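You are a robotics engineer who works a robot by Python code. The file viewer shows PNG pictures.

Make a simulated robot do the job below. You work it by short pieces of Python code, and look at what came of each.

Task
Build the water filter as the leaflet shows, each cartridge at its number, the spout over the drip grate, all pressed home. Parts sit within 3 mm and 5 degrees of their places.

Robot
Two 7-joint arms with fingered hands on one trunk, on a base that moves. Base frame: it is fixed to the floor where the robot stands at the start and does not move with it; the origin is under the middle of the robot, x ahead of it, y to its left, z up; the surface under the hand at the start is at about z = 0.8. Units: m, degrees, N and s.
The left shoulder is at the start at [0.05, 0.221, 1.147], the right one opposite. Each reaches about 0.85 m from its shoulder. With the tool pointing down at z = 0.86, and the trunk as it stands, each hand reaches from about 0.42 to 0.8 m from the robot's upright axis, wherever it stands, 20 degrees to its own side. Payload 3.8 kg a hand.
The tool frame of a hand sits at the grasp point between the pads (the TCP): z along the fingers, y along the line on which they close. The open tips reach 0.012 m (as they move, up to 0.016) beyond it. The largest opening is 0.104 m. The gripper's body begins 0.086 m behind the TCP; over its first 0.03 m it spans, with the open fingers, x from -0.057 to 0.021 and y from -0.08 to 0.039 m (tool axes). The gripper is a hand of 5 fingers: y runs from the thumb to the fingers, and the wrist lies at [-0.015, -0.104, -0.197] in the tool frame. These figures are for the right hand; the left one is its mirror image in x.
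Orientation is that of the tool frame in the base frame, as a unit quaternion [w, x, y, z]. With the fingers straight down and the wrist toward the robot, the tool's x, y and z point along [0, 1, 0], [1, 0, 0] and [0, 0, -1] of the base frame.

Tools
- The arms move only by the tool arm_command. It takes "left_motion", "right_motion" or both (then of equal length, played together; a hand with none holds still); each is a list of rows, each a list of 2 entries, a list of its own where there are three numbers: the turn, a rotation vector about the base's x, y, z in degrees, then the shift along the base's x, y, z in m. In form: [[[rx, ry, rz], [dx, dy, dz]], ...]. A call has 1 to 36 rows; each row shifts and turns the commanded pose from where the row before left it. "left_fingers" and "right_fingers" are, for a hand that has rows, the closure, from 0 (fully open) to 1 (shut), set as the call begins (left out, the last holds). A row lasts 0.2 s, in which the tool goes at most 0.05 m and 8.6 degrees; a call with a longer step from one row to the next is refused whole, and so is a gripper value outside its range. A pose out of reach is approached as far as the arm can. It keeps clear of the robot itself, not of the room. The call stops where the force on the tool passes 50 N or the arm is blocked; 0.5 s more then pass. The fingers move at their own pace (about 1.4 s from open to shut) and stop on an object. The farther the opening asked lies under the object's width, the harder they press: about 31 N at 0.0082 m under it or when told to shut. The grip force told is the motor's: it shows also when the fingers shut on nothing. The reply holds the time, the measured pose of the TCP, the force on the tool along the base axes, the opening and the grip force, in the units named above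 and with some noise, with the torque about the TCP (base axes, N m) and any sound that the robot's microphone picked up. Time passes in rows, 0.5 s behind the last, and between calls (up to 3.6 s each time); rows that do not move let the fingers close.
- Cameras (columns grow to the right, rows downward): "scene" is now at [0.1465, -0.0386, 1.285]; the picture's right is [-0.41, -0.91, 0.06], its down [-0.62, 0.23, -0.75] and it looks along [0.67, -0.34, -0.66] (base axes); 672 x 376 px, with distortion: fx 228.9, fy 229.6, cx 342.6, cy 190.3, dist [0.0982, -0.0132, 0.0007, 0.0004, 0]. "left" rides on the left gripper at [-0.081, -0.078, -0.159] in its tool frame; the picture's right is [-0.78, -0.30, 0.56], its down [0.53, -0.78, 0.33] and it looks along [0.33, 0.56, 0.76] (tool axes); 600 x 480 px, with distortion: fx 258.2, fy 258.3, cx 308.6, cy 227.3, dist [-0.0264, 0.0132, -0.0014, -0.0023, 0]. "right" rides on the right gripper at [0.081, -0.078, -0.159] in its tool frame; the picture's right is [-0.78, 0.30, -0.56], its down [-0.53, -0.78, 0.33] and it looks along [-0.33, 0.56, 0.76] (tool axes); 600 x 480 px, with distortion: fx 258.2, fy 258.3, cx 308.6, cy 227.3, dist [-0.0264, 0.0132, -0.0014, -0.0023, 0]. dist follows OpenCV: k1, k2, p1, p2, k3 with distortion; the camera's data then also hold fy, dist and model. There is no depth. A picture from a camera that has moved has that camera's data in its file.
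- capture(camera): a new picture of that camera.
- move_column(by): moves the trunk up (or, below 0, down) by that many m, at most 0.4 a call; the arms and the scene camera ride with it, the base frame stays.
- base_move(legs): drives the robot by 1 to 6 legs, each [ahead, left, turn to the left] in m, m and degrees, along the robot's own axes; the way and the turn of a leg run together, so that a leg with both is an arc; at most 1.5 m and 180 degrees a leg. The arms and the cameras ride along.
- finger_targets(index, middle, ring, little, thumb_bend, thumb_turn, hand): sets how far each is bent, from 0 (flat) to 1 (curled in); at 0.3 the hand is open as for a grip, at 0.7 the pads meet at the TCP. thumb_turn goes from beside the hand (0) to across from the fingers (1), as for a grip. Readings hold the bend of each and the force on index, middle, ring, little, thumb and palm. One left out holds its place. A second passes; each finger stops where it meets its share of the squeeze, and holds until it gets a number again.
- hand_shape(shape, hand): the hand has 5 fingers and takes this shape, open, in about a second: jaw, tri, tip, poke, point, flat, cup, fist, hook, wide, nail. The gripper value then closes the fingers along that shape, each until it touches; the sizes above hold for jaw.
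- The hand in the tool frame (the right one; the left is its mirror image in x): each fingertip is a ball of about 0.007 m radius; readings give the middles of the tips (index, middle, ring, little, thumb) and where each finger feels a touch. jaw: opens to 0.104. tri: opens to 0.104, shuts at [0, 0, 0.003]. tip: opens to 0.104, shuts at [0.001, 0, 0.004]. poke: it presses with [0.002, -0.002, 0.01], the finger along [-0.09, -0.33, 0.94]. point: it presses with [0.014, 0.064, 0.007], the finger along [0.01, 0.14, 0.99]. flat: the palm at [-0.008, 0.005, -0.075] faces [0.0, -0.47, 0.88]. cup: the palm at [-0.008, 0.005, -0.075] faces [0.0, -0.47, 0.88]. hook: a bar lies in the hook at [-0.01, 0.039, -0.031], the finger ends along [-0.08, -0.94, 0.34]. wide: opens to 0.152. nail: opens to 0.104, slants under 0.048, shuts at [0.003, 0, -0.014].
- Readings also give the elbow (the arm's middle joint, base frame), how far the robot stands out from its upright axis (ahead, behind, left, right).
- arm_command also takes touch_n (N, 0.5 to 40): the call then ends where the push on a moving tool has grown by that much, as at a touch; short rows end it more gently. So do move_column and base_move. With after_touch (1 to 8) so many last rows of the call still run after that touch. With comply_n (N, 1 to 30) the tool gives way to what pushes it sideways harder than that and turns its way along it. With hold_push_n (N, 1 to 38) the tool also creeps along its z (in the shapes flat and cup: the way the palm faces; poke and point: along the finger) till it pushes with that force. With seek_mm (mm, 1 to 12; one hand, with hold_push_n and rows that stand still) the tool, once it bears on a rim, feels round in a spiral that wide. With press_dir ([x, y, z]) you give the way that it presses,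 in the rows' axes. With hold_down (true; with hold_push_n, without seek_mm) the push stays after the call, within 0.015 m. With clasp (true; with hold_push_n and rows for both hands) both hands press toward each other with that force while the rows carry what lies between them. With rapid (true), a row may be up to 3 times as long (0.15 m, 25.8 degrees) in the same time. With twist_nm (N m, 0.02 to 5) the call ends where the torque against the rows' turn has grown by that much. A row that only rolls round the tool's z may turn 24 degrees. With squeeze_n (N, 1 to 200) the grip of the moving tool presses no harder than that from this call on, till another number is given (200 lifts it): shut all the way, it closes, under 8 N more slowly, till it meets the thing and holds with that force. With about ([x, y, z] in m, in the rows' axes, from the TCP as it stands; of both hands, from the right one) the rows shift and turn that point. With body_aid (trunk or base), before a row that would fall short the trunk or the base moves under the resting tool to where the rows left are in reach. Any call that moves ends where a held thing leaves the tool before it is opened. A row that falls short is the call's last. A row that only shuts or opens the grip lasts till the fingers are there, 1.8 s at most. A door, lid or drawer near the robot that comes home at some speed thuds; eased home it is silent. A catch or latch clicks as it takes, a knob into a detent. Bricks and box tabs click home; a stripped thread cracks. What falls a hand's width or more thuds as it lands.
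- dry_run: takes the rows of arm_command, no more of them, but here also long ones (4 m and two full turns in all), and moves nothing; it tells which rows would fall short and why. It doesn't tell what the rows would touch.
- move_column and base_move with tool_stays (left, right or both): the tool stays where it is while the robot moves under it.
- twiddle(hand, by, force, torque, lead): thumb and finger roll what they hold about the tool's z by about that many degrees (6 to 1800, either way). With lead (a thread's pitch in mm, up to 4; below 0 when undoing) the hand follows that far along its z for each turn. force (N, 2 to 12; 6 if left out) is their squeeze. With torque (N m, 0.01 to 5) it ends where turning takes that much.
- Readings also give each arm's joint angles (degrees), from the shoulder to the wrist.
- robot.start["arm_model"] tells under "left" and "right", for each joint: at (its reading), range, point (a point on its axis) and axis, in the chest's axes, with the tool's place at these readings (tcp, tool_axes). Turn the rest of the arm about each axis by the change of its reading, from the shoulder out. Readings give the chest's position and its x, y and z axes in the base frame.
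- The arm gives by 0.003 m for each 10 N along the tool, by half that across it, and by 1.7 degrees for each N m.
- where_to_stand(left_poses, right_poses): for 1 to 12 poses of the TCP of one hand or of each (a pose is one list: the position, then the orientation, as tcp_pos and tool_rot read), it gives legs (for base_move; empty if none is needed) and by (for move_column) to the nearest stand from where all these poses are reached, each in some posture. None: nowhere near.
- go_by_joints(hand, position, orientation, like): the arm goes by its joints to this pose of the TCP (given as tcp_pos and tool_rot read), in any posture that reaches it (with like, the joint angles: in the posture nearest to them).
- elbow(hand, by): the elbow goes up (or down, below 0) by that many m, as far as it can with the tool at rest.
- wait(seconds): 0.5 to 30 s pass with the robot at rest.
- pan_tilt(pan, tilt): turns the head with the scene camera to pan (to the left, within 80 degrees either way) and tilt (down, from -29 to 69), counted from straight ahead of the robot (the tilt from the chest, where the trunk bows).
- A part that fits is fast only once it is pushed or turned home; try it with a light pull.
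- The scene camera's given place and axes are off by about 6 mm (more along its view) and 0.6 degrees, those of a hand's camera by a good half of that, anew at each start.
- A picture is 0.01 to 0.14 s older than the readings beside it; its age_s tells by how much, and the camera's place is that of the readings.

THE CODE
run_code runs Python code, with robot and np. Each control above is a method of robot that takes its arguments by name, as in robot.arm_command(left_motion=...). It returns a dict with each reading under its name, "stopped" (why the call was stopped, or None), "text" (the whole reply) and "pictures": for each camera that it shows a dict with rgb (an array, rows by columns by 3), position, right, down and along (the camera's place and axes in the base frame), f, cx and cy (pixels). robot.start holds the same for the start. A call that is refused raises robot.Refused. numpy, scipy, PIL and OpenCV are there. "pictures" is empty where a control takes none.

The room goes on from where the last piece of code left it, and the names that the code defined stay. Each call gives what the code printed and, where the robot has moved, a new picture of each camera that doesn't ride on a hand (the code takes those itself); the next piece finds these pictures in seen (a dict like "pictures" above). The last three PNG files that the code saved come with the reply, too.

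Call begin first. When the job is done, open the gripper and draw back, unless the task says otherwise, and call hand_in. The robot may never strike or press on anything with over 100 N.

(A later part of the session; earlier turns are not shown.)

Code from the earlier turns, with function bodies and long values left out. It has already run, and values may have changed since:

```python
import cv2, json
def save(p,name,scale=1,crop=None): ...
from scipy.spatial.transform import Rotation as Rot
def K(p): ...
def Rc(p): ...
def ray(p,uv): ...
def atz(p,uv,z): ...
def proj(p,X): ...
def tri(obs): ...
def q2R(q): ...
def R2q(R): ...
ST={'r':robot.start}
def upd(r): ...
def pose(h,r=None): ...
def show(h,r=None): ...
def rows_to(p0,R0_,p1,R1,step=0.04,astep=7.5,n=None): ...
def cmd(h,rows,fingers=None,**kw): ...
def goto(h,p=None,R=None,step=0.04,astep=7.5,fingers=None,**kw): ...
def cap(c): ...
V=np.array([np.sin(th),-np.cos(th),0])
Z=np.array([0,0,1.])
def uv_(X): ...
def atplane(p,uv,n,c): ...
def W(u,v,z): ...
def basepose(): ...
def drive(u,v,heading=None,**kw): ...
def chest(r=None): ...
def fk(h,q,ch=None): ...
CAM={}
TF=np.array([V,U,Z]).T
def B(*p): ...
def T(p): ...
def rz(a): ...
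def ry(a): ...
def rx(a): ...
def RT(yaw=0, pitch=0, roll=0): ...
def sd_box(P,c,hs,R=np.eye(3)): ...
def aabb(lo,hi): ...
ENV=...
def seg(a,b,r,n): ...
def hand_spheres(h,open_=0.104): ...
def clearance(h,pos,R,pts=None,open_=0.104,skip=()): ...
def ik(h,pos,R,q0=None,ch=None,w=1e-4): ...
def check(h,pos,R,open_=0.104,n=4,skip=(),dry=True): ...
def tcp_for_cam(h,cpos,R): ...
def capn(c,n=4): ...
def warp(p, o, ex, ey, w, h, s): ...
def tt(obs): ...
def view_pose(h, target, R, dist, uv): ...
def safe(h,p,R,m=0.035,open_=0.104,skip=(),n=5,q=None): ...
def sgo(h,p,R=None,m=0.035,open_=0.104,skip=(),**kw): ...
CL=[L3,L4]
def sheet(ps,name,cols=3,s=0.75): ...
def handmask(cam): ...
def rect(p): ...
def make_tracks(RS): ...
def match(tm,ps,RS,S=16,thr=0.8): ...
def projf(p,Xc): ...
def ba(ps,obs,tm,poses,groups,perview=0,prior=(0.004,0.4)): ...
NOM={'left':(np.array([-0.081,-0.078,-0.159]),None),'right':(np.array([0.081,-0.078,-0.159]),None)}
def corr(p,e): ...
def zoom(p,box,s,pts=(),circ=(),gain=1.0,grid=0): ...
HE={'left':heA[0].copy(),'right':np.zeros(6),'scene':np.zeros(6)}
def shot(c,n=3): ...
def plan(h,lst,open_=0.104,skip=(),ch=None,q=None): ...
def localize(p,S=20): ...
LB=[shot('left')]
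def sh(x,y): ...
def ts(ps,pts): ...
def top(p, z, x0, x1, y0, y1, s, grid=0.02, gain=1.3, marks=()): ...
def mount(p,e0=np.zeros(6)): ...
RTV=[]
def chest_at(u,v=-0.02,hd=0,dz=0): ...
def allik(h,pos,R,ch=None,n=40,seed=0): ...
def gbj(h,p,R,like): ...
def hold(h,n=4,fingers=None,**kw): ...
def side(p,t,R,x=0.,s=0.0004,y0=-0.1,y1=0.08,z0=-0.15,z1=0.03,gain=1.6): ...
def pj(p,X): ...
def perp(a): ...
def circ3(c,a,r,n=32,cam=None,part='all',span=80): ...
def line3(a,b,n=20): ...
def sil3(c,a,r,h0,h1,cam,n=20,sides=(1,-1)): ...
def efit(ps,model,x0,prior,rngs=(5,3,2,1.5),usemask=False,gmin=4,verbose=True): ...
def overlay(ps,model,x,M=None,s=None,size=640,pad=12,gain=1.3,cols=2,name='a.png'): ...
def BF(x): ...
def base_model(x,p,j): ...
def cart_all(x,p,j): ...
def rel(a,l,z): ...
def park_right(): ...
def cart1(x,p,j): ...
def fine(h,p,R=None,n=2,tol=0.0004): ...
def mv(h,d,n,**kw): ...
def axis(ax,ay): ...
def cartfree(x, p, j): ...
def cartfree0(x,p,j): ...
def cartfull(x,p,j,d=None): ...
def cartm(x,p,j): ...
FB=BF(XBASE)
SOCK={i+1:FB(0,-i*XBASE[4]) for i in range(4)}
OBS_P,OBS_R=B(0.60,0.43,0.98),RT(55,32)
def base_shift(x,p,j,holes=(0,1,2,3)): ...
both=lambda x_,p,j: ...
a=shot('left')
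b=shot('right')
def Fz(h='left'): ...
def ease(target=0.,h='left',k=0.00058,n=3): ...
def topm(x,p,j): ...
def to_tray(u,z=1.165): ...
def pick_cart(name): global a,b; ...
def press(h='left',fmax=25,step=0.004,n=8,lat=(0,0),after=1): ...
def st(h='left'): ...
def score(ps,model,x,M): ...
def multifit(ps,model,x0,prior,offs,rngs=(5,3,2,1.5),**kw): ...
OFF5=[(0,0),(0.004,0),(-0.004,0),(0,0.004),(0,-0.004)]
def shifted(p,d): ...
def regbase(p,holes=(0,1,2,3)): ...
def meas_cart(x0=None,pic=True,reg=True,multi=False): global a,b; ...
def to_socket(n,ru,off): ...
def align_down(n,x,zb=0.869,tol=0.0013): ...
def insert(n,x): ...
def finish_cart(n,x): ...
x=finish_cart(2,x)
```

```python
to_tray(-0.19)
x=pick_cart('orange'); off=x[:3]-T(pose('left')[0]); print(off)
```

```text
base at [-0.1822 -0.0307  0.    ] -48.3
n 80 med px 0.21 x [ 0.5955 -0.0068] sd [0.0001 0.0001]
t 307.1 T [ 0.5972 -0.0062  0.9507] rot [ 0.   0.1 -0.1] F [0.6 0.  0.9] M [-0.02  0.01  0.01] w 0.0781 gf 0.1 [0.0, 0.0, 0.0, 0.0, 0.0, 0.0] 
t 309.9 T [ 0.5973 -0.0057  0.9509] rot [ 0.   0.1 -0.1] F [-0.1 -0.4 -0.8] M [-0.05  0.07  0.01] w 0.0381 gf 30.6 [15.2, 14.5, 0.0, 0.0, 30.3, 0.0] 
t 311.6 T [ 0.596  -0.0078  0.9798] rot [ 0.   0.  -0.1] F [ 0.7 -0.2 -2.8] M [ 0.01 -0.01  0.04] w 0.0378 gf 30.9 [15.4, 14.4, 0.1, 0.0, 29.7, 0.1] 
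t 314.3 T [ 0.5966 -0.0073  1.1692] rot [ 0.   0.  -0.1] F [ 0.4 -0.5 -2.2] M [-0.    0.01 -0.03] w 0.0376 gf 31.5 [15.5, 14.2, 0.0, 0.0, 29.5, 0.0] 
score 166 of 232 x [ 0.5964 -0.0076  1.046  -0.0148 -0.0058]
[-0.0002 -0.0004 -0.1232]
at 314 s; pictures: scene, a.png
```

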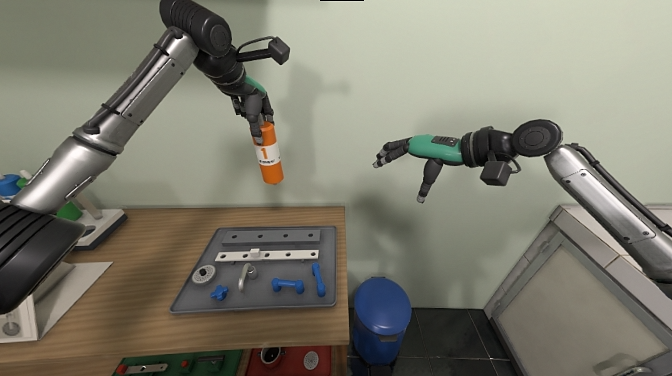

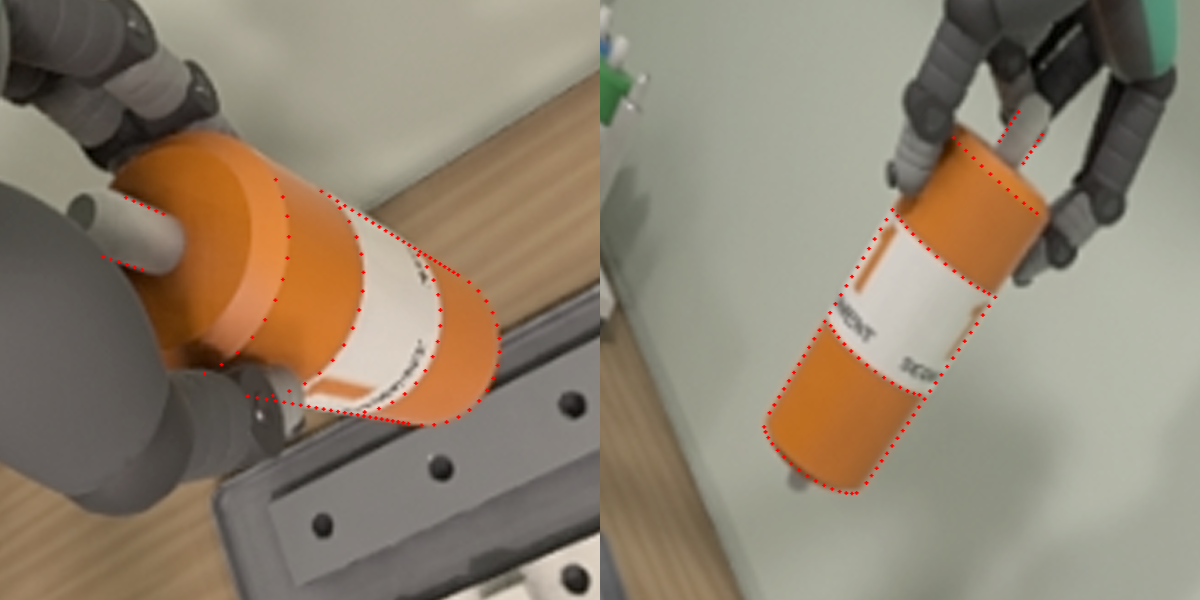

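```python
x=to_socket(1,0.47,off)
x=insert(1,x)
```

```text
base at [ 0.4791 -0.0326  0.    ] -48.0
t 318.2 T [0.5921 0.6619 1.1675] rot [-0.1  0.   0.3] F [ 0.4  0.  -3. ] M [-0.05  0.03  0.  ] w 0.0367 gf 31.0 [15.7, 16.0, 0.1, 0.0, 30.7, 0.0] 
elbow [0.2524 0.8184 1.1899]
goto err [ 0.0045  0.002  -0.0003] 0.3
t 324.2 T [0.6587 0.8393 1.0786] rot [-0.5 -0.3 -0.1] F [ 0.7  0.5 -2.5] M [0.05 0.01 0.04] w 0.0364 gf 31.3 [16.2, 13.9, 0.1, 0.0, 29.5, 0.0] 
t 328.9 T [0.6604 0.8388 1.0007] rot [0.1 0.3 0.2] F [-0.1 -0.4 -2.4] M [0.01 0.01 0.03] w 0.0373 gf 31.1 [16.8, 14.8, 0.0, 0.0, 29.5, 0.0] 
[66.5, 32.2, -36.6, 49.4, 46.1, -64.5, 2.4] [0.2286 0.8409 1.1544]
  reg left [ 1.1 -1.4  0.4]  reg right [ 2.  -0.5  0.6]score 136 of 232 x [ 0.6587  0.8378  0.8762 -0.0055  0.0026]
tip - socket [-0.0011 -0.0004]
  reg left [ 1.6 -1.4 -0.1]  reg right [ 2.1 -0.5  0.6]score 124 of 232 x [ 0.6597  0.8382  0.8681 -0.0012  0.0001]
  err [ 0.0002 -0.    ]
t 332.2 T [0.6609 0.8387 0.9789] rot [0.  0.  0.3] F [0.3 0.4 6. ] M [-0.01 -0.01 -0.01] w 0.0363 gf 31.1 [17.1, 16.2, 0.1, 0.1, 32.0, 0.0] 
  reg left [ 1.6 -1.  -0.1]  reg right [ 0.9  0.5 -0.1]score 145 of 232 x [ 0.6592  0.8384  0.8545 -0.0043  0.0046]
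at 332 s; pictures: scene, b.png, a.png
```

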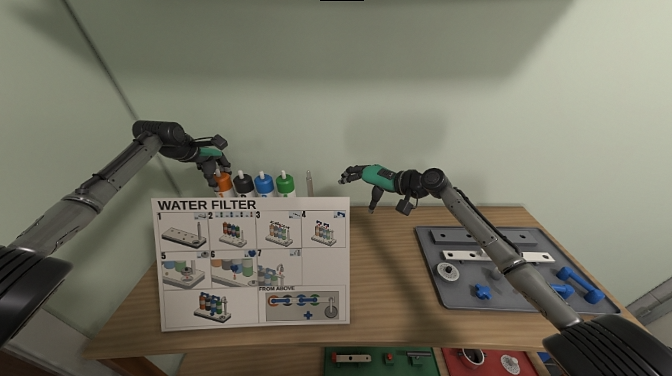

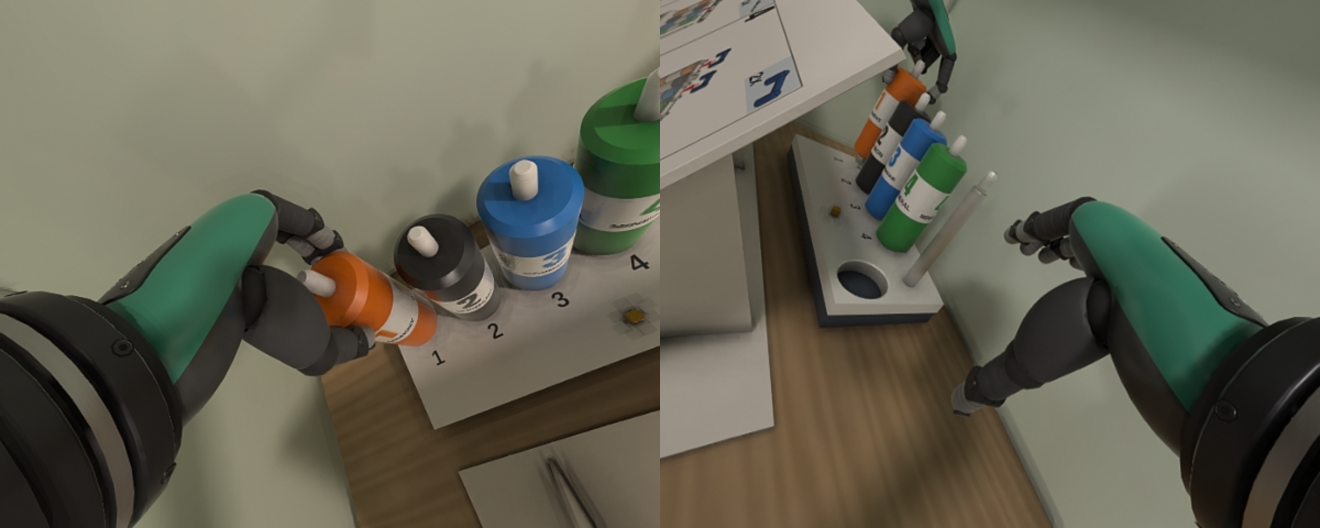

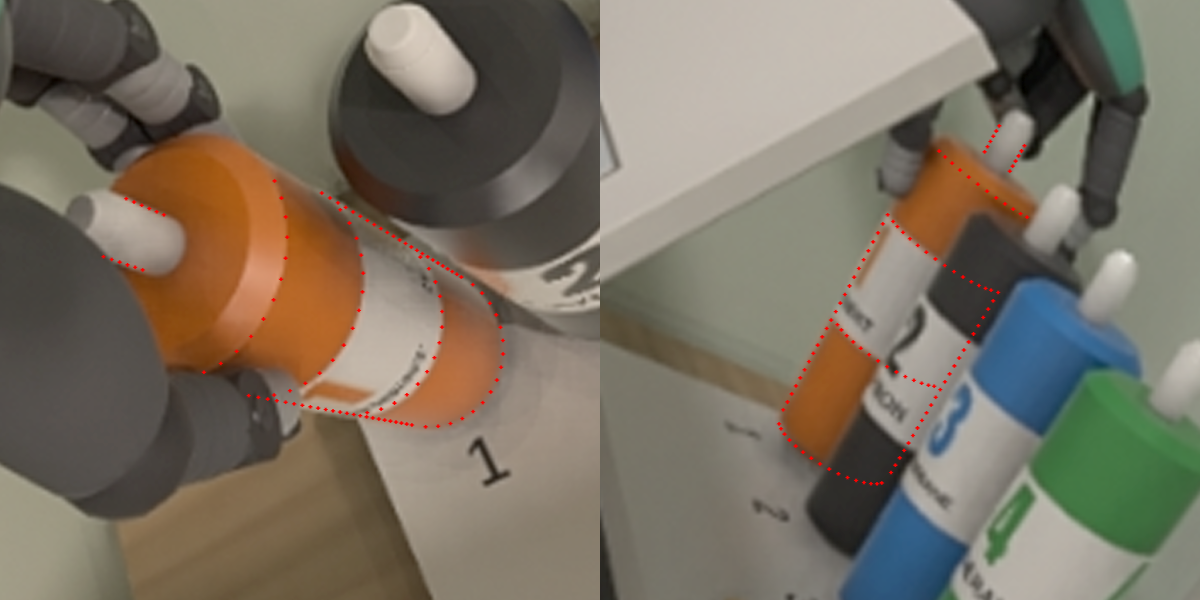

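```python
x=finish_cart(1,x)
TV=[]
for p,R in [(B(0.66,0.83,1.10),RT()),(B(0.66,0.745,1.09),RT()),(B(0.61,0.72,1.10),RT())]:
    if sgo('left',p,R,open_=0.07,m=0.025):
        upd(robot.wait(seconds=0.5)); TV.append(shot('left'))
TV.append(shot('right'))
sheet(TV,'b.png',2,1.1)
```

```text
t 333.4 T [0.6612 0.8376 0.9793] rot [0.  0.  0.3] F [-0.7 -0.3  7.5] M [0.01 0.06 0.  ] w 0.0368 gf 30.9 [17.2, 15.3, 0.0, 0.1, 31.7, 0.0] 
t 334.5 T [0.6611 0.8377 0.977 ] rot [-0.  -0.1  0.3] F [-2.2  0.8 12.6] M [-0.03  0.13  0.01] w 0.037 gf 30.9 [17.2, 15.4, 0.1, 0.0, 32.2, 0.1] 
t 335.5 T [0.6616 0.8383 0.9712] rot [ 0.  -0.3  0.3] F [ 0.8  0.5 12. ] M [-0.01 -0.   -0.02] w 0.0377 gf 30.8 [17.5, 15.1, 0.1, 0.0, 31.6, 0.0] ['heard: snap']
t 336.7 T [0.6619 0.8381 0.9707] rot [-0.1 -0.2  0.3] F [-1.5  0.7 17.9] M [ 0.    0.12 -0.02] w 0.0381 gf 31.0 [17.3, 14.4, 0.0, 0.0, 32.4, 0.0] 
t 337.7 T [0.6605 0.8371 0.9712] rot [-0.1 -0.5  0.5] F [-2.9  1.8 23. ] M [-0.    0.16  0.04] w 0.0378 gf 30.9 [15.7, 15.9, 0.0, 0.0, 33.0, 0.0] 
t 338.8 T [0.6605 0.8371 0.9708] rot [ 0.  -0.6  0.5] F [-2.6  1.1 28. ] M [-0.03  0.19  0.  ] w 0.0381 gf 31.1 [15.9, 16.6, 0.0, 0.0, 33.8, 0.0] 
  reg left [-0.2  0.1 -0.2]  reg right [ 1.5 -0.1  0.9]score 148 of 232 x [ 0.6592  0.8378  0.8493 -0.0058 -0.0024]
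t 341.6 T [0.6607 0.8389 0.9736] rot [0.  0.4 0.2] F [-0.6 -1.6 -5.4] M [ 0.03 -0.11 -0.02] w 0.0375 gf 31.0 [14.6, 14.9, 0.0, 0.0, 29.1, 0.1] 
t 344.6 T [0.6612 0.8383 0.972 ] rot [-0.   0.3  0.3] F [ 0.8 -0.5  0.2] M [-0.01 -0.01  0.01] w 0.072 gf 0.1 [0.0, 0.1, 0.0, 0.0, 0.0, 0.0] 
t 348.2 T [0.6614 0.8386 1.053 ] rot [-0.   0.3  0.3] F [ 0.4 -0.1  1.2] M [ 0.   -0.03 -0.04] w 0.072 gf 0.1 [0.0, 0.0, 0.1, 0.0, 0.1, 0.1] 
  reg left [ 0.6 -0.9 -0.5]  reg right [ 1.8 -1.  -1.2]score 152 of 232 x [ 0.6594  0.8383  0.8487 -0.0038  0.002 ]
goto err [ 0.0008 -0.0026 -0.0014] 0.2
at 353 s; pictures: scene, a.png, b.png
```

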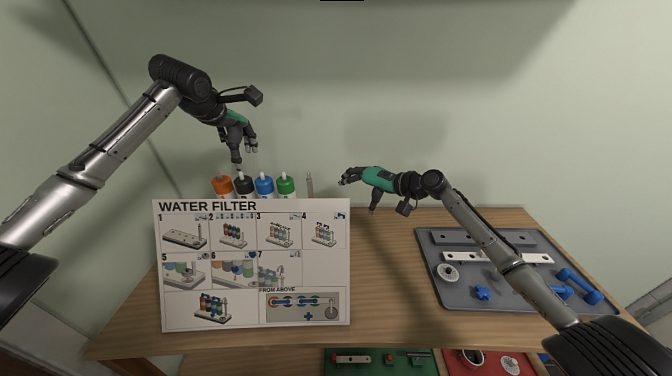

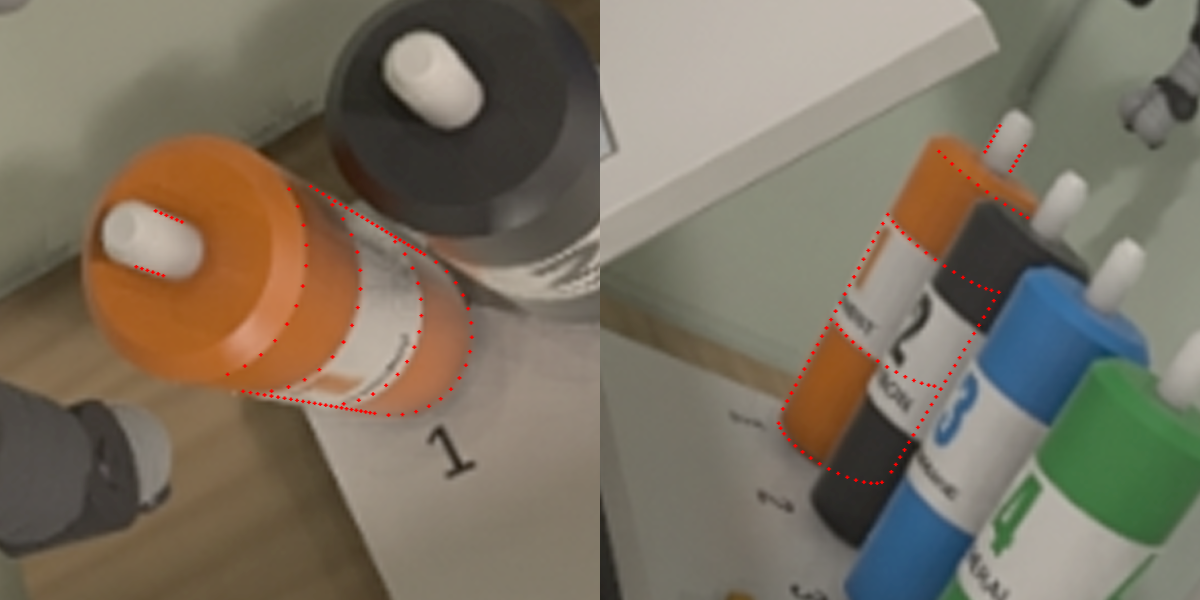

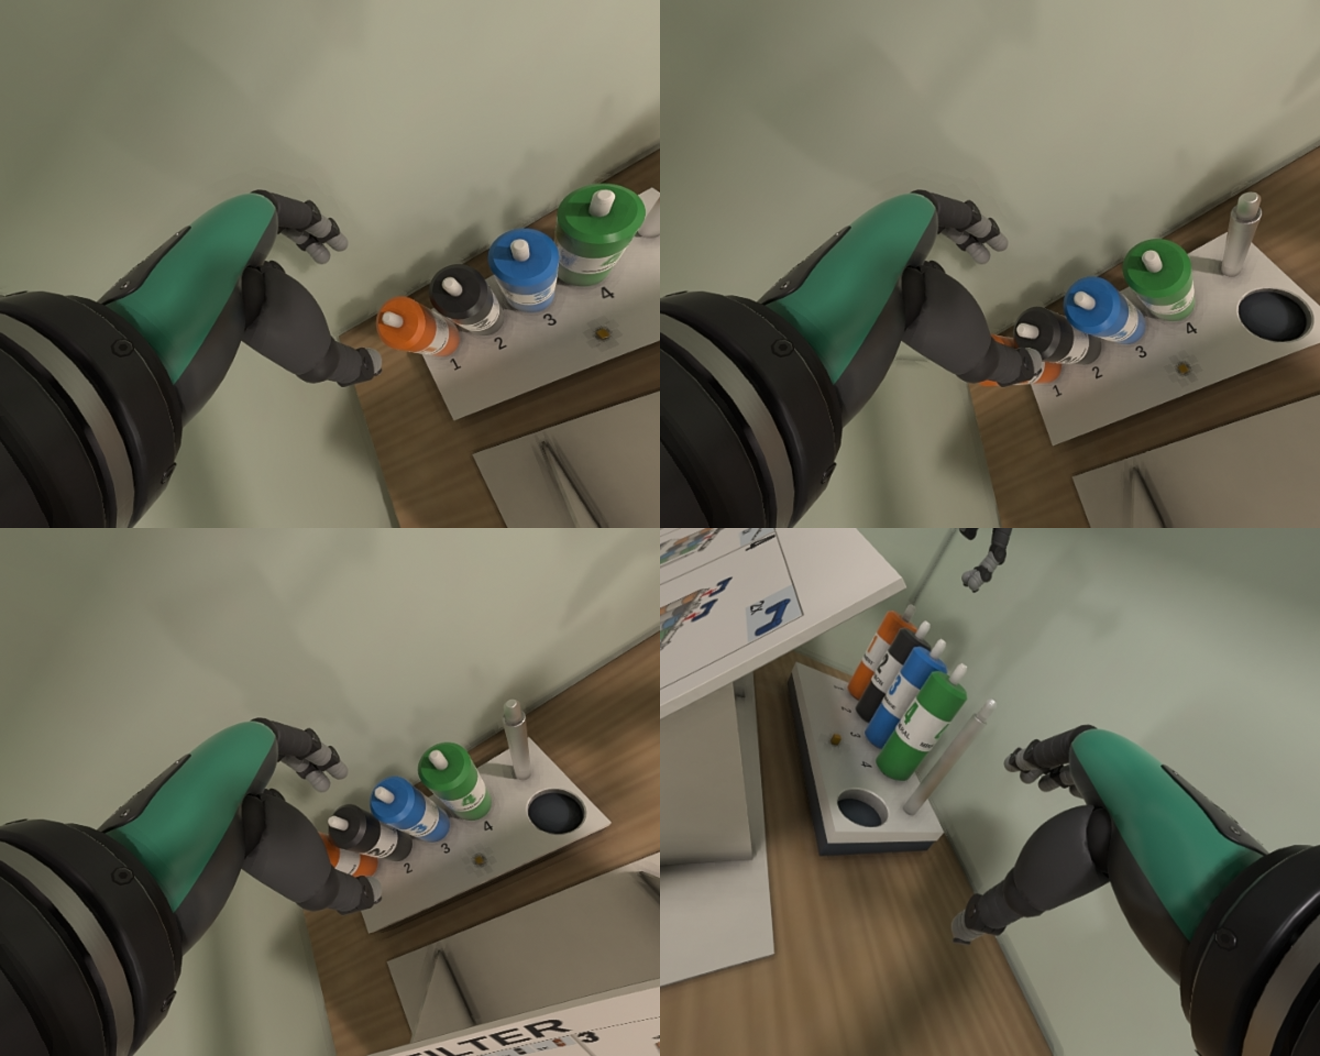

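```python
RIS=FB(0,-0.2602)
def pins(x,p,j):
    d=x[17+3*j:20+3*j] if len(x)>17 else np.zeros(3); L=[]; zs=x[10:15]
    for i in range(4):
        c=B(x[2*i]+d[0],x[2*i+1]+d[1],zs[i]+d[2])
        L+=[circ3(c,Z,0.0059,8,p,'near',70),circ3(c,Z,x[15],14,p,'near',70),circ3(c-Z*0.006,Z,0.0256,14,p,'far',70)]+sil3(c,Z,0.0059,0.003,0.018,p,6)
    c=B(x[8]+d[0],x[9]+d[1],zs[4]+d[2])
    L+=[circ3(c,Z,x[16],14,p,'near',70)]+sil3(c,Z,x[16],-0.14,-0.005,p,16)
    return L
x0=np.r_[np.concatenate([T(SOCK[i])[:2] for i in (1,2,3,4)]),T(RIS)[:2],[0.996]*5,0.021,0.0095,np.zeros(12)]
XP,M=efit(TV,pins,x0,[.002]*10+[.002]*5+[.001,.001]+[0.0004]*12,rngs=(3,3,2,1.5),usemask=True,verbose=False)
print((XP[:10]-x0[:10]).reshape(5,2)*1e3,XP[10:17],XP[17:].reshape(4,3)*1e3)
o=overlay(TV,pins,XP,M,size=600,name=None)
def zat(p,X,w,size=600,gain=1.2,pts=()):
    q=pj(p,X)[0]; im=zoom(p,(int(q[0]-w),int(q[1]-w),int(q[0]-w)+2*w,int(q[1]-w)+2*w),size/(2*w),[(pj(p,y)[0],(255,0,0)) for y in pts],gain=gain); return cv2.resize(im,(size,size))
sheet([o[0],o[1],zat(TV[1],RIS+Z*0.165,25),zat(TV[3],RIS+Z*0.165,15)],'a.png',2,1)
```

```text
[[-0.1035 -0.9386]
 [-0.5123 -1.437 ]
 [-2.1517 -0.0121]
 [-1.5528 -0.3594]
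 [-0.0274 -0.4953]] [0.996  0.9963 0.9975 0.9978 0.9961 0.021  0.0089] [[ 0.0654  0.5666 -0.3436]
 [-0.9092 -0.2487  0.6649]
 [ 0.136   0.1029 -0.1502]
 [ 0.5341 -0.5505 -0.0217]]
at 353 s; pictures: a.png
```

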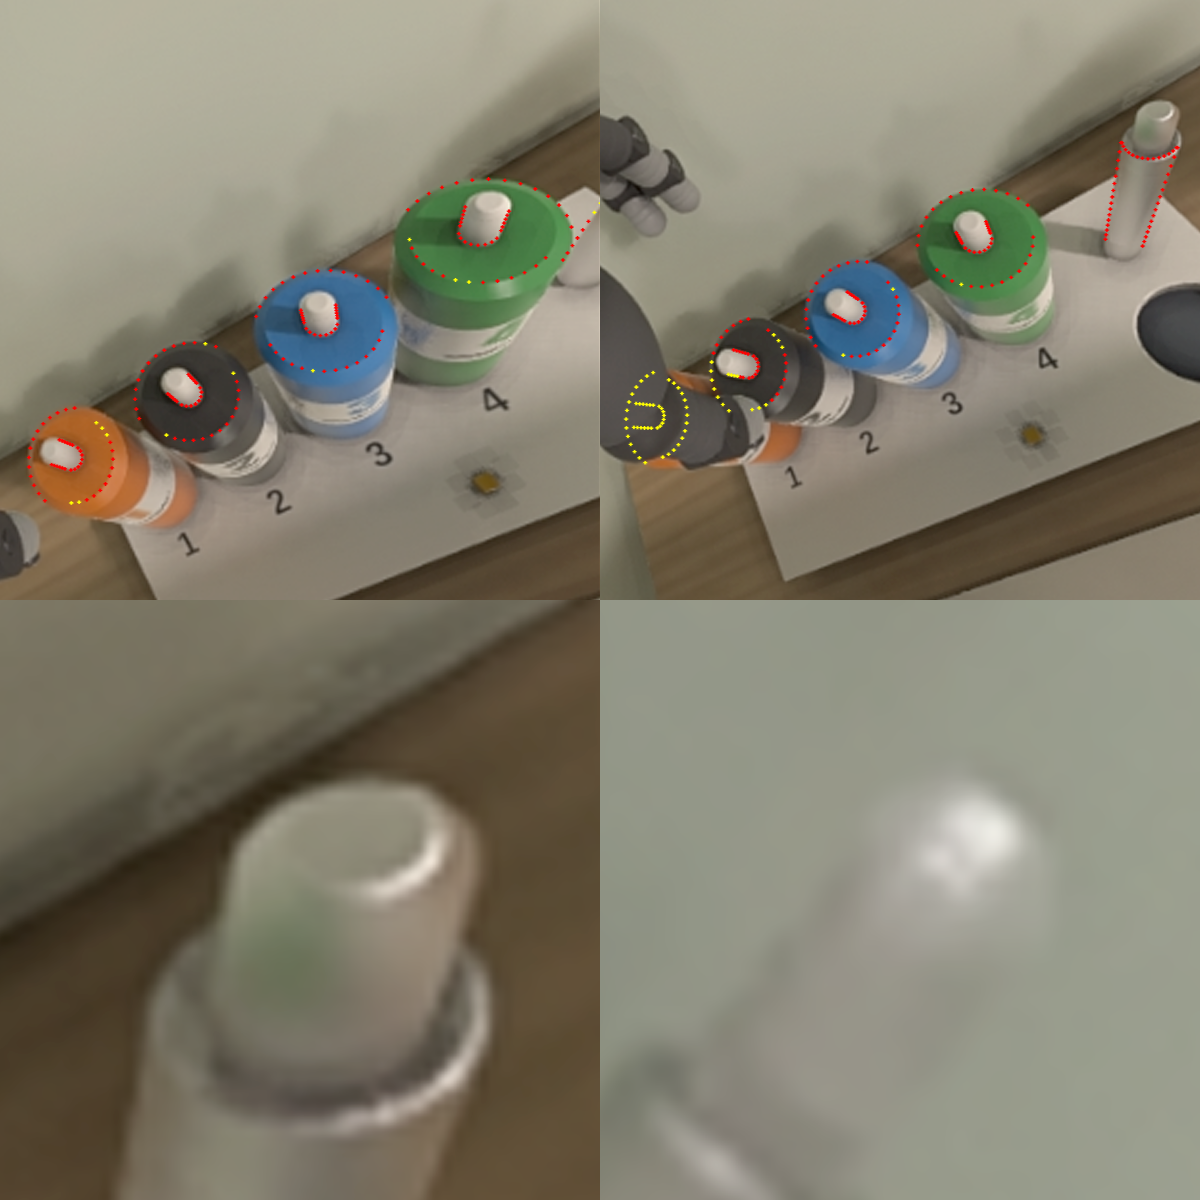

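```python
PIN=[B(XP[2*i],XP[2*i+1],0.9965) for i in range(5)]
to_tray(-0.13)
ENV['spout']=aabb([0.40,0.04,0.8],[0.48,0.07,0.875]); ENV['rack']=aabb([0.565,-0.12,0.8],[0.625,0.185,0.825])
hold('left',1,0.62)
sgo('left',B(0.523,0.0645,0.92),RT(),open_=0.04,m=0.02)
sgo('right',B(0.50,-0.19,0.98),RT(50,20),m=0.03)
upd(robot.wait(seconds=0.5)); st()
a=shot('left');b=shot('right'); sheet([a,b],'b.png',2,1.1)
HOL=np.array([0,-0.0621,-0.1242,-0.1863,-0.2602])+0.09315
def barF(x):
    o=B(x[:3]); Rb=TF@rz(x[3])@rx(x[4])@ry(x[5]); return (lambda a_,b_,c_=0:o+Rb@np.array([a_,b_,c_])),Rb
def bar_model(x,p,j,d=None,lug=True):
    d=x[6:] if d is None else d   # hole r, half width, end margin, lug half w, lug half l, lug h
    F,Rb=barF(x); hw=d[1]; l0=HOL[0]+d[2]; l1=HOL[4]-d[2]
    L=[circ3(F(0,h),Rb[:,2],d[0],16) for h in HOL]+[line3(F(s*hw,l0),F(s*hw,l1),40) for s in (1,-1)]+[line3(F(-hw,l),F(hw,l),6) for l in (l0,l1)]
    if lug: L+=[line3(F(s*d[3],-d[4],d[5]),F(s*d[3],d[4],d[5]),6) for s in (1,-1)]+[line3(F(-d[3],s*d[4],d[5]),F(d[3],s*d[4],d[5]),4) for s in (1,-1)]
    return L
XB_,M=efit([a,b]+RTV[1:3],bar_model,[0.5228,0.064,0.821,0.6,0,0,0.0067,0.0155,0.016,0.007,0.012,0.016],[.002,.002,.002,1,.1,.1,.001,.001,.002,.001,.001,.002],rngs=(4,3,2,1.5),usemask=True)
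overlay([a,b]+RTV[1:3],bar_model,XB_,M,size=650);
```

```text
goto err [-0.0027 -0.002   0.0003] 0.3
base at [-0.1231 -0.0285  0.    ] -47.4
goto err [-0.0007  0.0001 -0.0035] 0.4
t 365.8 T [0.5229 0.0644 0.9163] rot [-0.1 -0.2  0.2] F [ 0.9 -0.2  0. ] M [-0.01 -0.    0.01] w 0.0397 gf 0.0 [0.1, 0.0, 0.0, 0.0, 0.0, 0.0] 
n 669 med px 0.26 x [ 0.5221  0.0635  0.8212  0.6573 -0.1009 -0.0316  0.0066  0.0147  0.0158  0.0068  0.0115  0.0218] sd [0.0001 0.0001 0.0001 0.0318 0.0608 0.097  0.     0.     0.0002 0.0001 0.0001 0.0002]
at 366 s; pictures: scene, b.png, a.png
```

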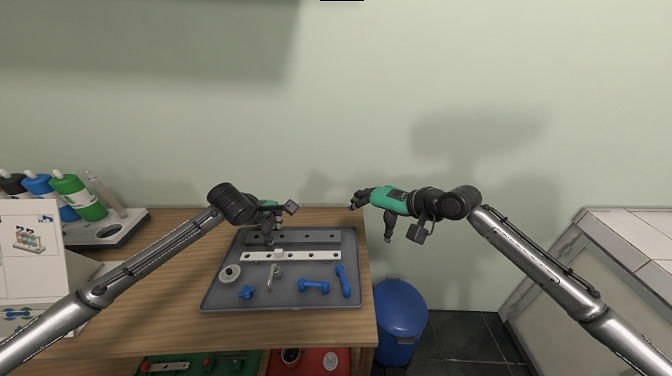

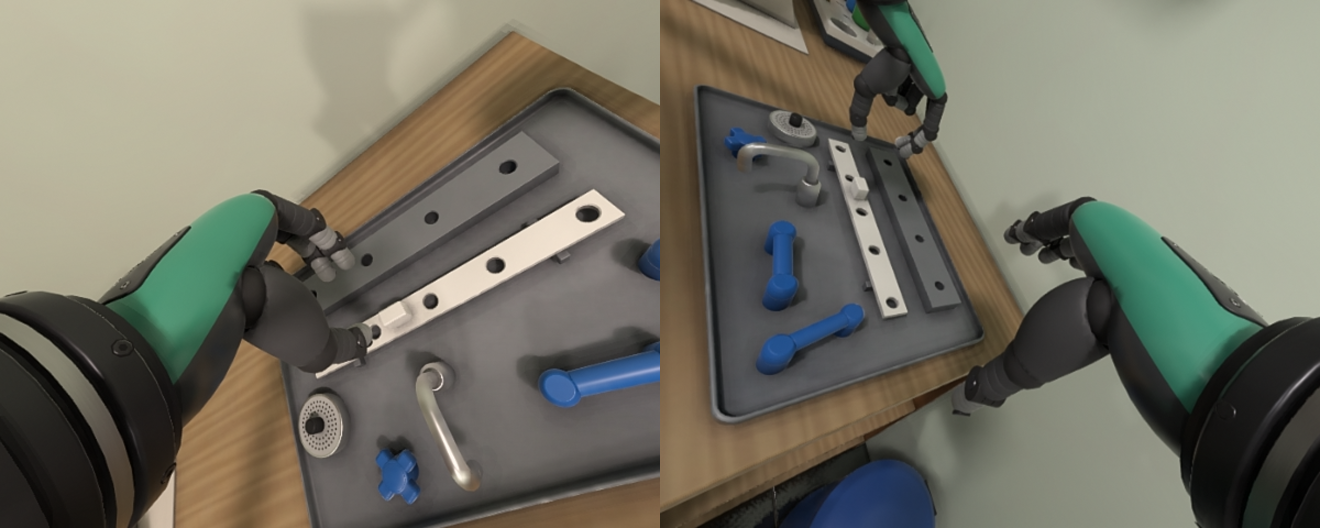

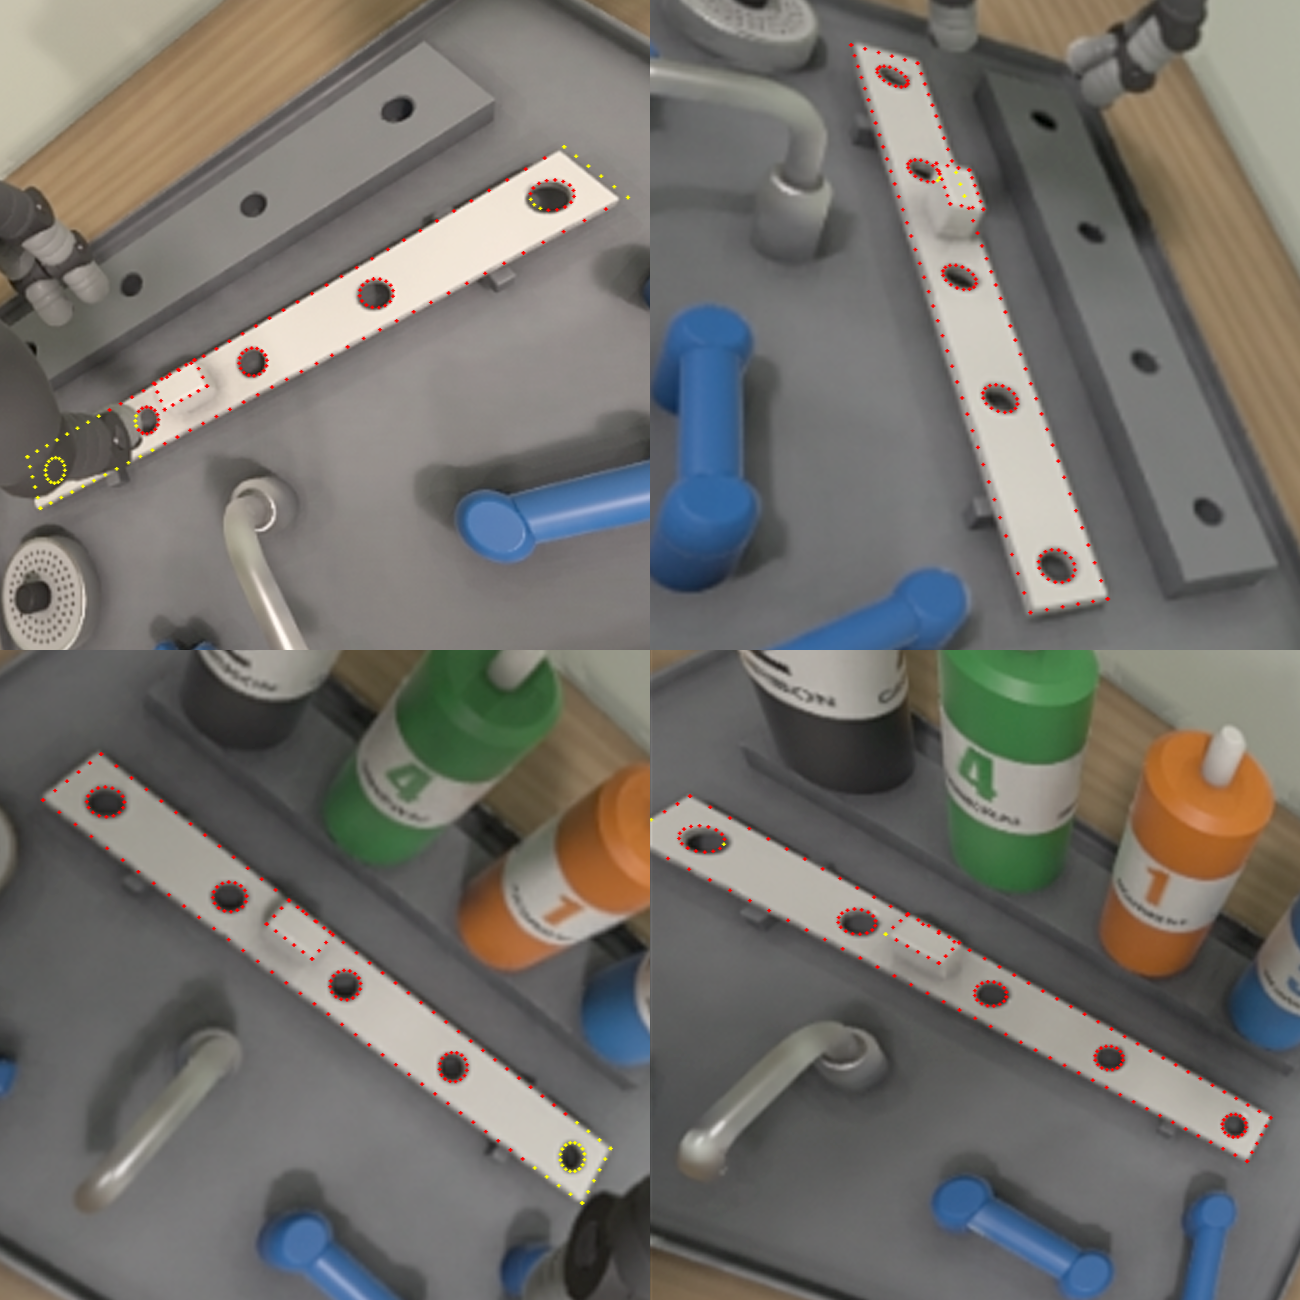

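```python
TRAYV=[a,b]
def sidev(p,o,ex,w,h,s=0.0002,gain=1.3,grid=0.01,marks=()):
    # vertical plane through o (bottom-left), horizontal axis ex
    im=warp(p,o+Z*h,ex,-Z,int(w/s),int(h/s),s); im=np.clip(255*(im/255.)**(1/gain),0,255).astype(np.uint8)
    for k_ in np.arange(0,w,grid):
        c=int(k_/s); cv2.line(im,(c,0),(c,8),(255,255,0),1); cv2.putText(im,'%d'%round((o+ex*k_)@ex*1e3),(c-12,20),0,0.38,(255,255,0),1)
    for k_ in np.arange(0,h,grid):
        c=int((h-k_)/s); cv2.line(im,(0,c),(8,c),(255,255,0),1); cv2.putText(im,'%d'%round((o[2]+k_)*1e3),(10,c+4),0,0.38,(255,255,0),1)
    return im
def sock(x,p,j):
    c=B(x[0],x[1],x[2]); return sil3(c,Z,x[3],-0.022,-0.003,p,10)+[circ3(c,Z,x[3],14,p,'near',80),circ3(c-Z*x[4],Z,x[3],10,p,'near',60)]+sil3(c,Z,x[5],0.004,0.012,p,5)
XS,M=multifit([a,b,RTV[2],RTV[3]],sock,[0.466,0.055,0.833,0.011,0.026,0.006],[.003,.003,.003,.002,.004,.001],[(0,0,0),(0,0,0.004),(0,0,-0.004)],rngs=(4,3,2,1.5))
o=overlay([a,b,RTV[2],RTV[3]],sock,XS,M,size=400,name=None); sheet(o,'b.png',4,1)
sheet([sidev(p,B(0.39,XS[1],0.80),V,0.13,0.1) for p in (b,RTV[3])],'a.png',2,1)
```

```text
score 113 of 216 x [0.4662 0.0558 0.8295 0.0098 0.0277 0.0089]
at 366 s; pictures: b.png, a.png
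```

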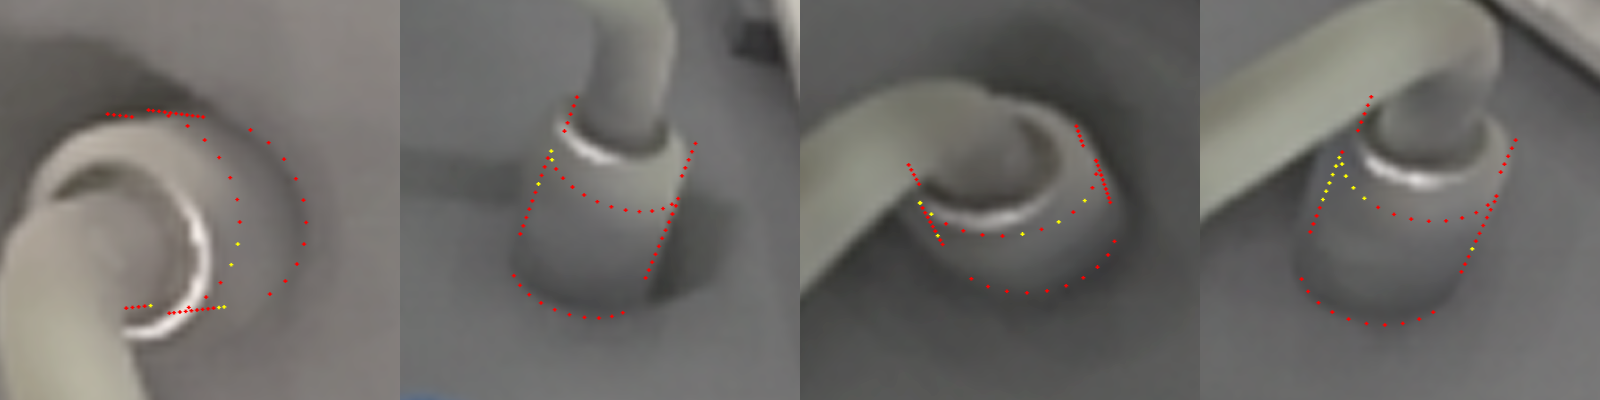

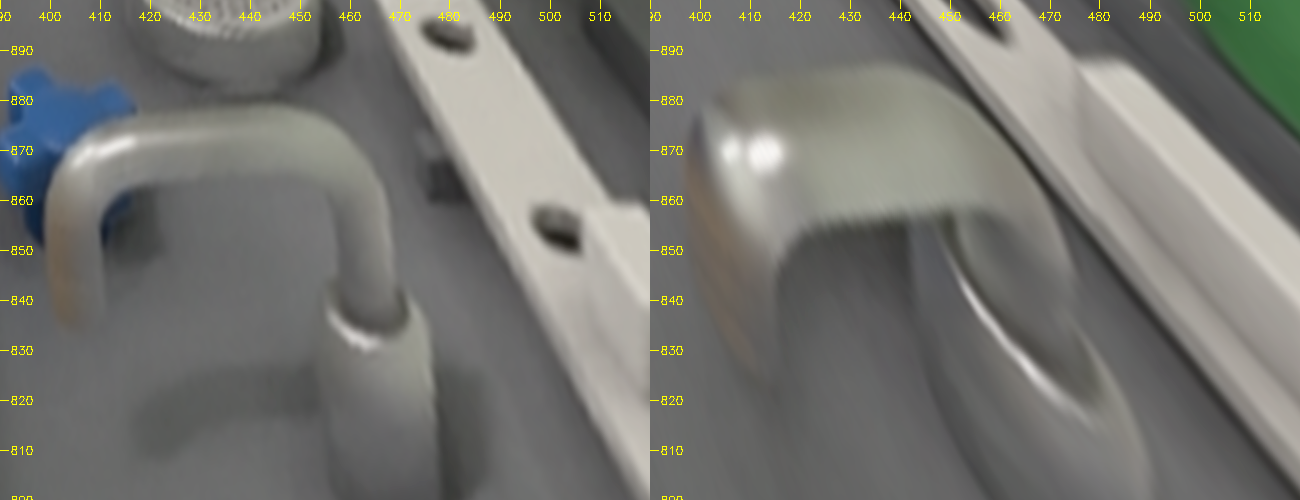

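```python
BD=XB_[6:].copy(); BD[5]=0.020
hold('left',1,0.73); st()
R0b=RT(0.66)
goto('left',B(0.5221,0.0635,0.865),R0b,step=0.015); st()
a=shot('left')
barm=lambda x,p,j: bar_model(x,p,j,BD,False)
xb,M=efit([a],barm,XB_[:6],[.002,.002,.0005,.5,.05,.05],rngs=(3,2,1.5),usemask=True)
def cam_tcp(p,h='left'):
    q=p['raw']; R=Rc(q)@CAM[h][1].T; return T(q['position']-R@NOM[h][0])
print('cam tcp',cam_tcp(a))
r=goto('left',B(0.5221,0.0635,0.836),R0b,step=0.006,touch_n=4); st()
a=shot('left');b=shot('right'); sheet([zat(a,pose('left')[0],70),zat(b,pose('left')[0],50)],'a.png',2,1)
```

```text
t 367.0 T [0.5229 0.0644 0.9163] rot [-0.1 -0.2  0.2] F [0.4 0.3 0.2] M [ 0.01 -0.01  0.02] w 0.0289 gf 0.1 [0.0, 0.0, 0.0, 0.1, 0.0, 0.0] 
goto err [0.0011 0.0001 0.0029] 0.2
t 368.1 T [0.5227 0.0644 0.8679] rot [0.1 0.2 0.6] F [0.2 1.  0.7] M [0.01 0.02 0.  ] w 0.0287 gf 0.2 [0.0, 0.0, 0.1, 0.1, 0.0, 0.0] 
n 112 med px 0.37 x [ 0.5225  0.0653  0.8211  0.62   -0.0811 -0.0473] sd [0.0001 0.0001 0.0003 0.0517 0.0484 0.0498]
cam tcp [0.5239 0.0638 0.8685]
t 369.7 T [0.5214 0.0633 0.837 ] rot [ 0.1 -0.1  0.5] F [-0.5  0.3  0.3] M [0. 0. 0.] w 0.0287 gf 0.2 [0.1, 0.0, 0.0, 0.0, 0.1, 0.0]
at 370 s; pictures: scene, a.png
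```

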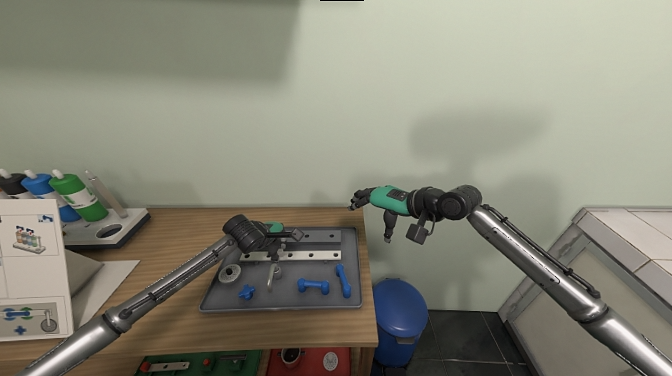

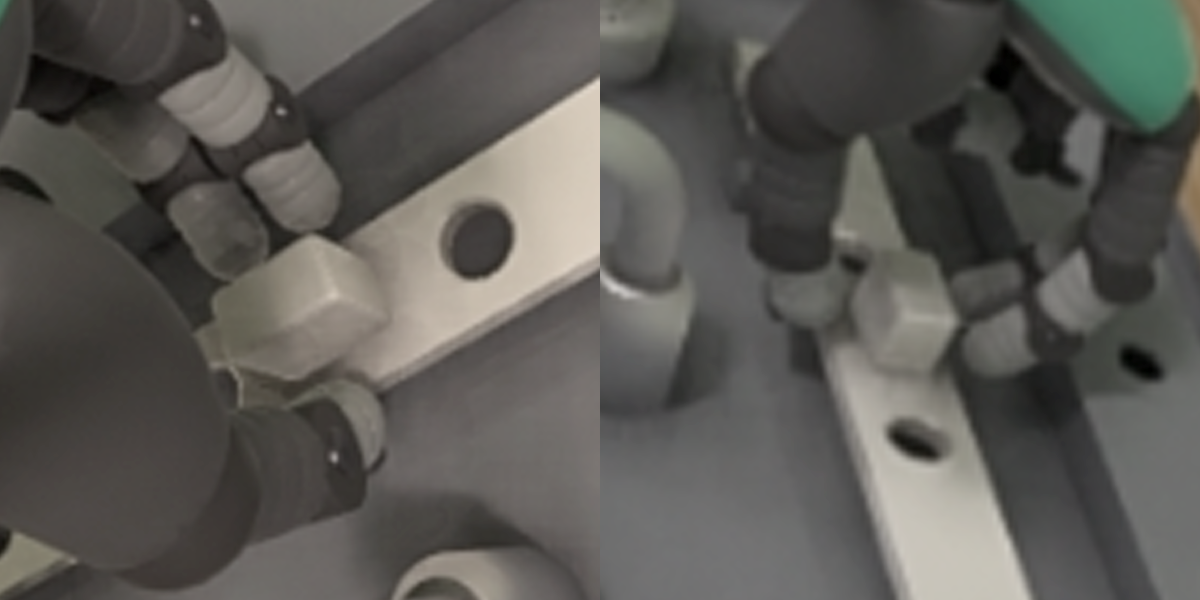

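```python
offs=[];rots=[]
for p in CL+[q['raw'] for q in LB+TV[:3]]+[a['raw']]:
    t,R=pose('left',p['st']); offs.append(R.T@(p['position']-t)); rots.append(R.T@Rc(p))
CT=(np.mean(offs,0),Rot.from_matrix(np.array(rots)).mean().as_matrix()); print(CT[0],np.std(offs,0))
def toolpose(p):
    # tool pose implied by the (possibly re-registered) left picture
    Rr=Rc(p)@Rot.from_rotvec(HE['left'][3:]).as_matrix().T; c=p['position']-Rr@HE['left'][:3]; R=Rr@CT[1].T; return c-R@CT[0],R
xb,M=efit([a],barm,XB_[:6],[.002,.002,.0005,.5,.05,.05],rngs=(3,2,1.5),usemask=True)
t,R=toolpose(a); print('lug in tool',R.T@(B(xb[:3])-t),ST['r']['left_fingertips'])
```

```text
[-0.0823 -0.078  -0.1585] [0.0006 0.0008 0.0008]
n 104 med px 0.46 x [ 0.5218  0.0655  0.8213  0.3724 -0.0964 -0.0379] sd [0.0001 0.0001 0.0002 0.0547 0.046  0.0498]
lug in tool [0.0019 0.0005 0.017 ] [[-0.0087, 0.0209, 0.0045], [0.0097, 0.0203, 0.0038], [0.025, -0.0064, -0.0555], [0.037, -0.0084, -0.0605], [-0.0005, -0.022, 0.0035]]
at 370 s; pictures: none, as the robot has not moved
```

```python
mv('left',[0.0004,0.0013,-0.001],2); st()
hold('left',1,1.0,squeeze_n=200); hold('left',2); st(); print(ST['r']['left_fingertips'])
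mv('left',[0,0,0.02],5,touch_n=10); st()
def meas_bar(x0,pic=True,reg=None,prior=[.003,.003,.003,1.5,2,2],rngs=(5,3,2,1.5),offs=[(0,0)],use=(0,1)):
    global a,b
    a=shot('left');b=shot('right')
    if reg: a=reg(a); b=reg(b)
    a['mask']=GM
    ps=[[a,b][i] for i in use]
    x,M=multifit(ps,barm,x0,prior,offs,rngs=rngs,usemask=True)
    if pic: overlay([a,b],barm,x,None,size=700)
    return x
GM=np.full((480,600),255,np.uint8); cv2.fillPoly(GM,[np.array([(0,255),(85,255),(160,195),(225,165),(260,172),(310,215),(322,265),(318,290),(335,320),(300,345),(215,345),(172,400),(160,480),(0,480)],np.int32)],0)
t=T(pose('left')[0]); x=meas_bar([t[0],t[1],t[2]-0.015,0.6,0,0],offs=[(0,0,0,0,0),(0,0,0,0,2),(0,0,0,0,-2)])
```

```text
t 370.5 T [0.5211 0.0661 0.8354] rot [ 0.1 -0.1  0.5] F [-0.   0.1  0.4] M [ 0.06 -0.03 -0.02] w 0.0287 gf 0.0 [0.1, 0.0, 0.0, 0.1, 0.1, 0.0] 
t 372.7 T [0.5211 0.0663 0.8356] rot [ 0.  -0.3  0.5] F [ 0.4  0.4 -0.5] M [ 0.01  0.02 -0.03] w 0.0062 gf 31.1 [14.6, 16.1, 0.0, 0.0, 30.6, 0.0] 
[[-0.0087, 0.0101, 0.0045], [0.009, 0.0087, 0.0045], [0.025, -0.0074, -0.0634], [0.0357, -0.0071, -0.0678], [-0.0014, -0.0134, 0.0036]]
t 374.2 T [0.5221 0.0647 0.8568] rot [ 0.  -0.3  0.5] F [0.3 0.  0.3] M [0.03 0.   0.02] w 0.0018 gf 22.0 [18.0, 13.8, 0.1, 0.0, 18.2, 0.0] 
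score 61 of 344 x [ 0.5236  0.0652  0.8425 -1.3569 -2.3177 -7.6814]
at 374 s; pictures: scene, a.png
```

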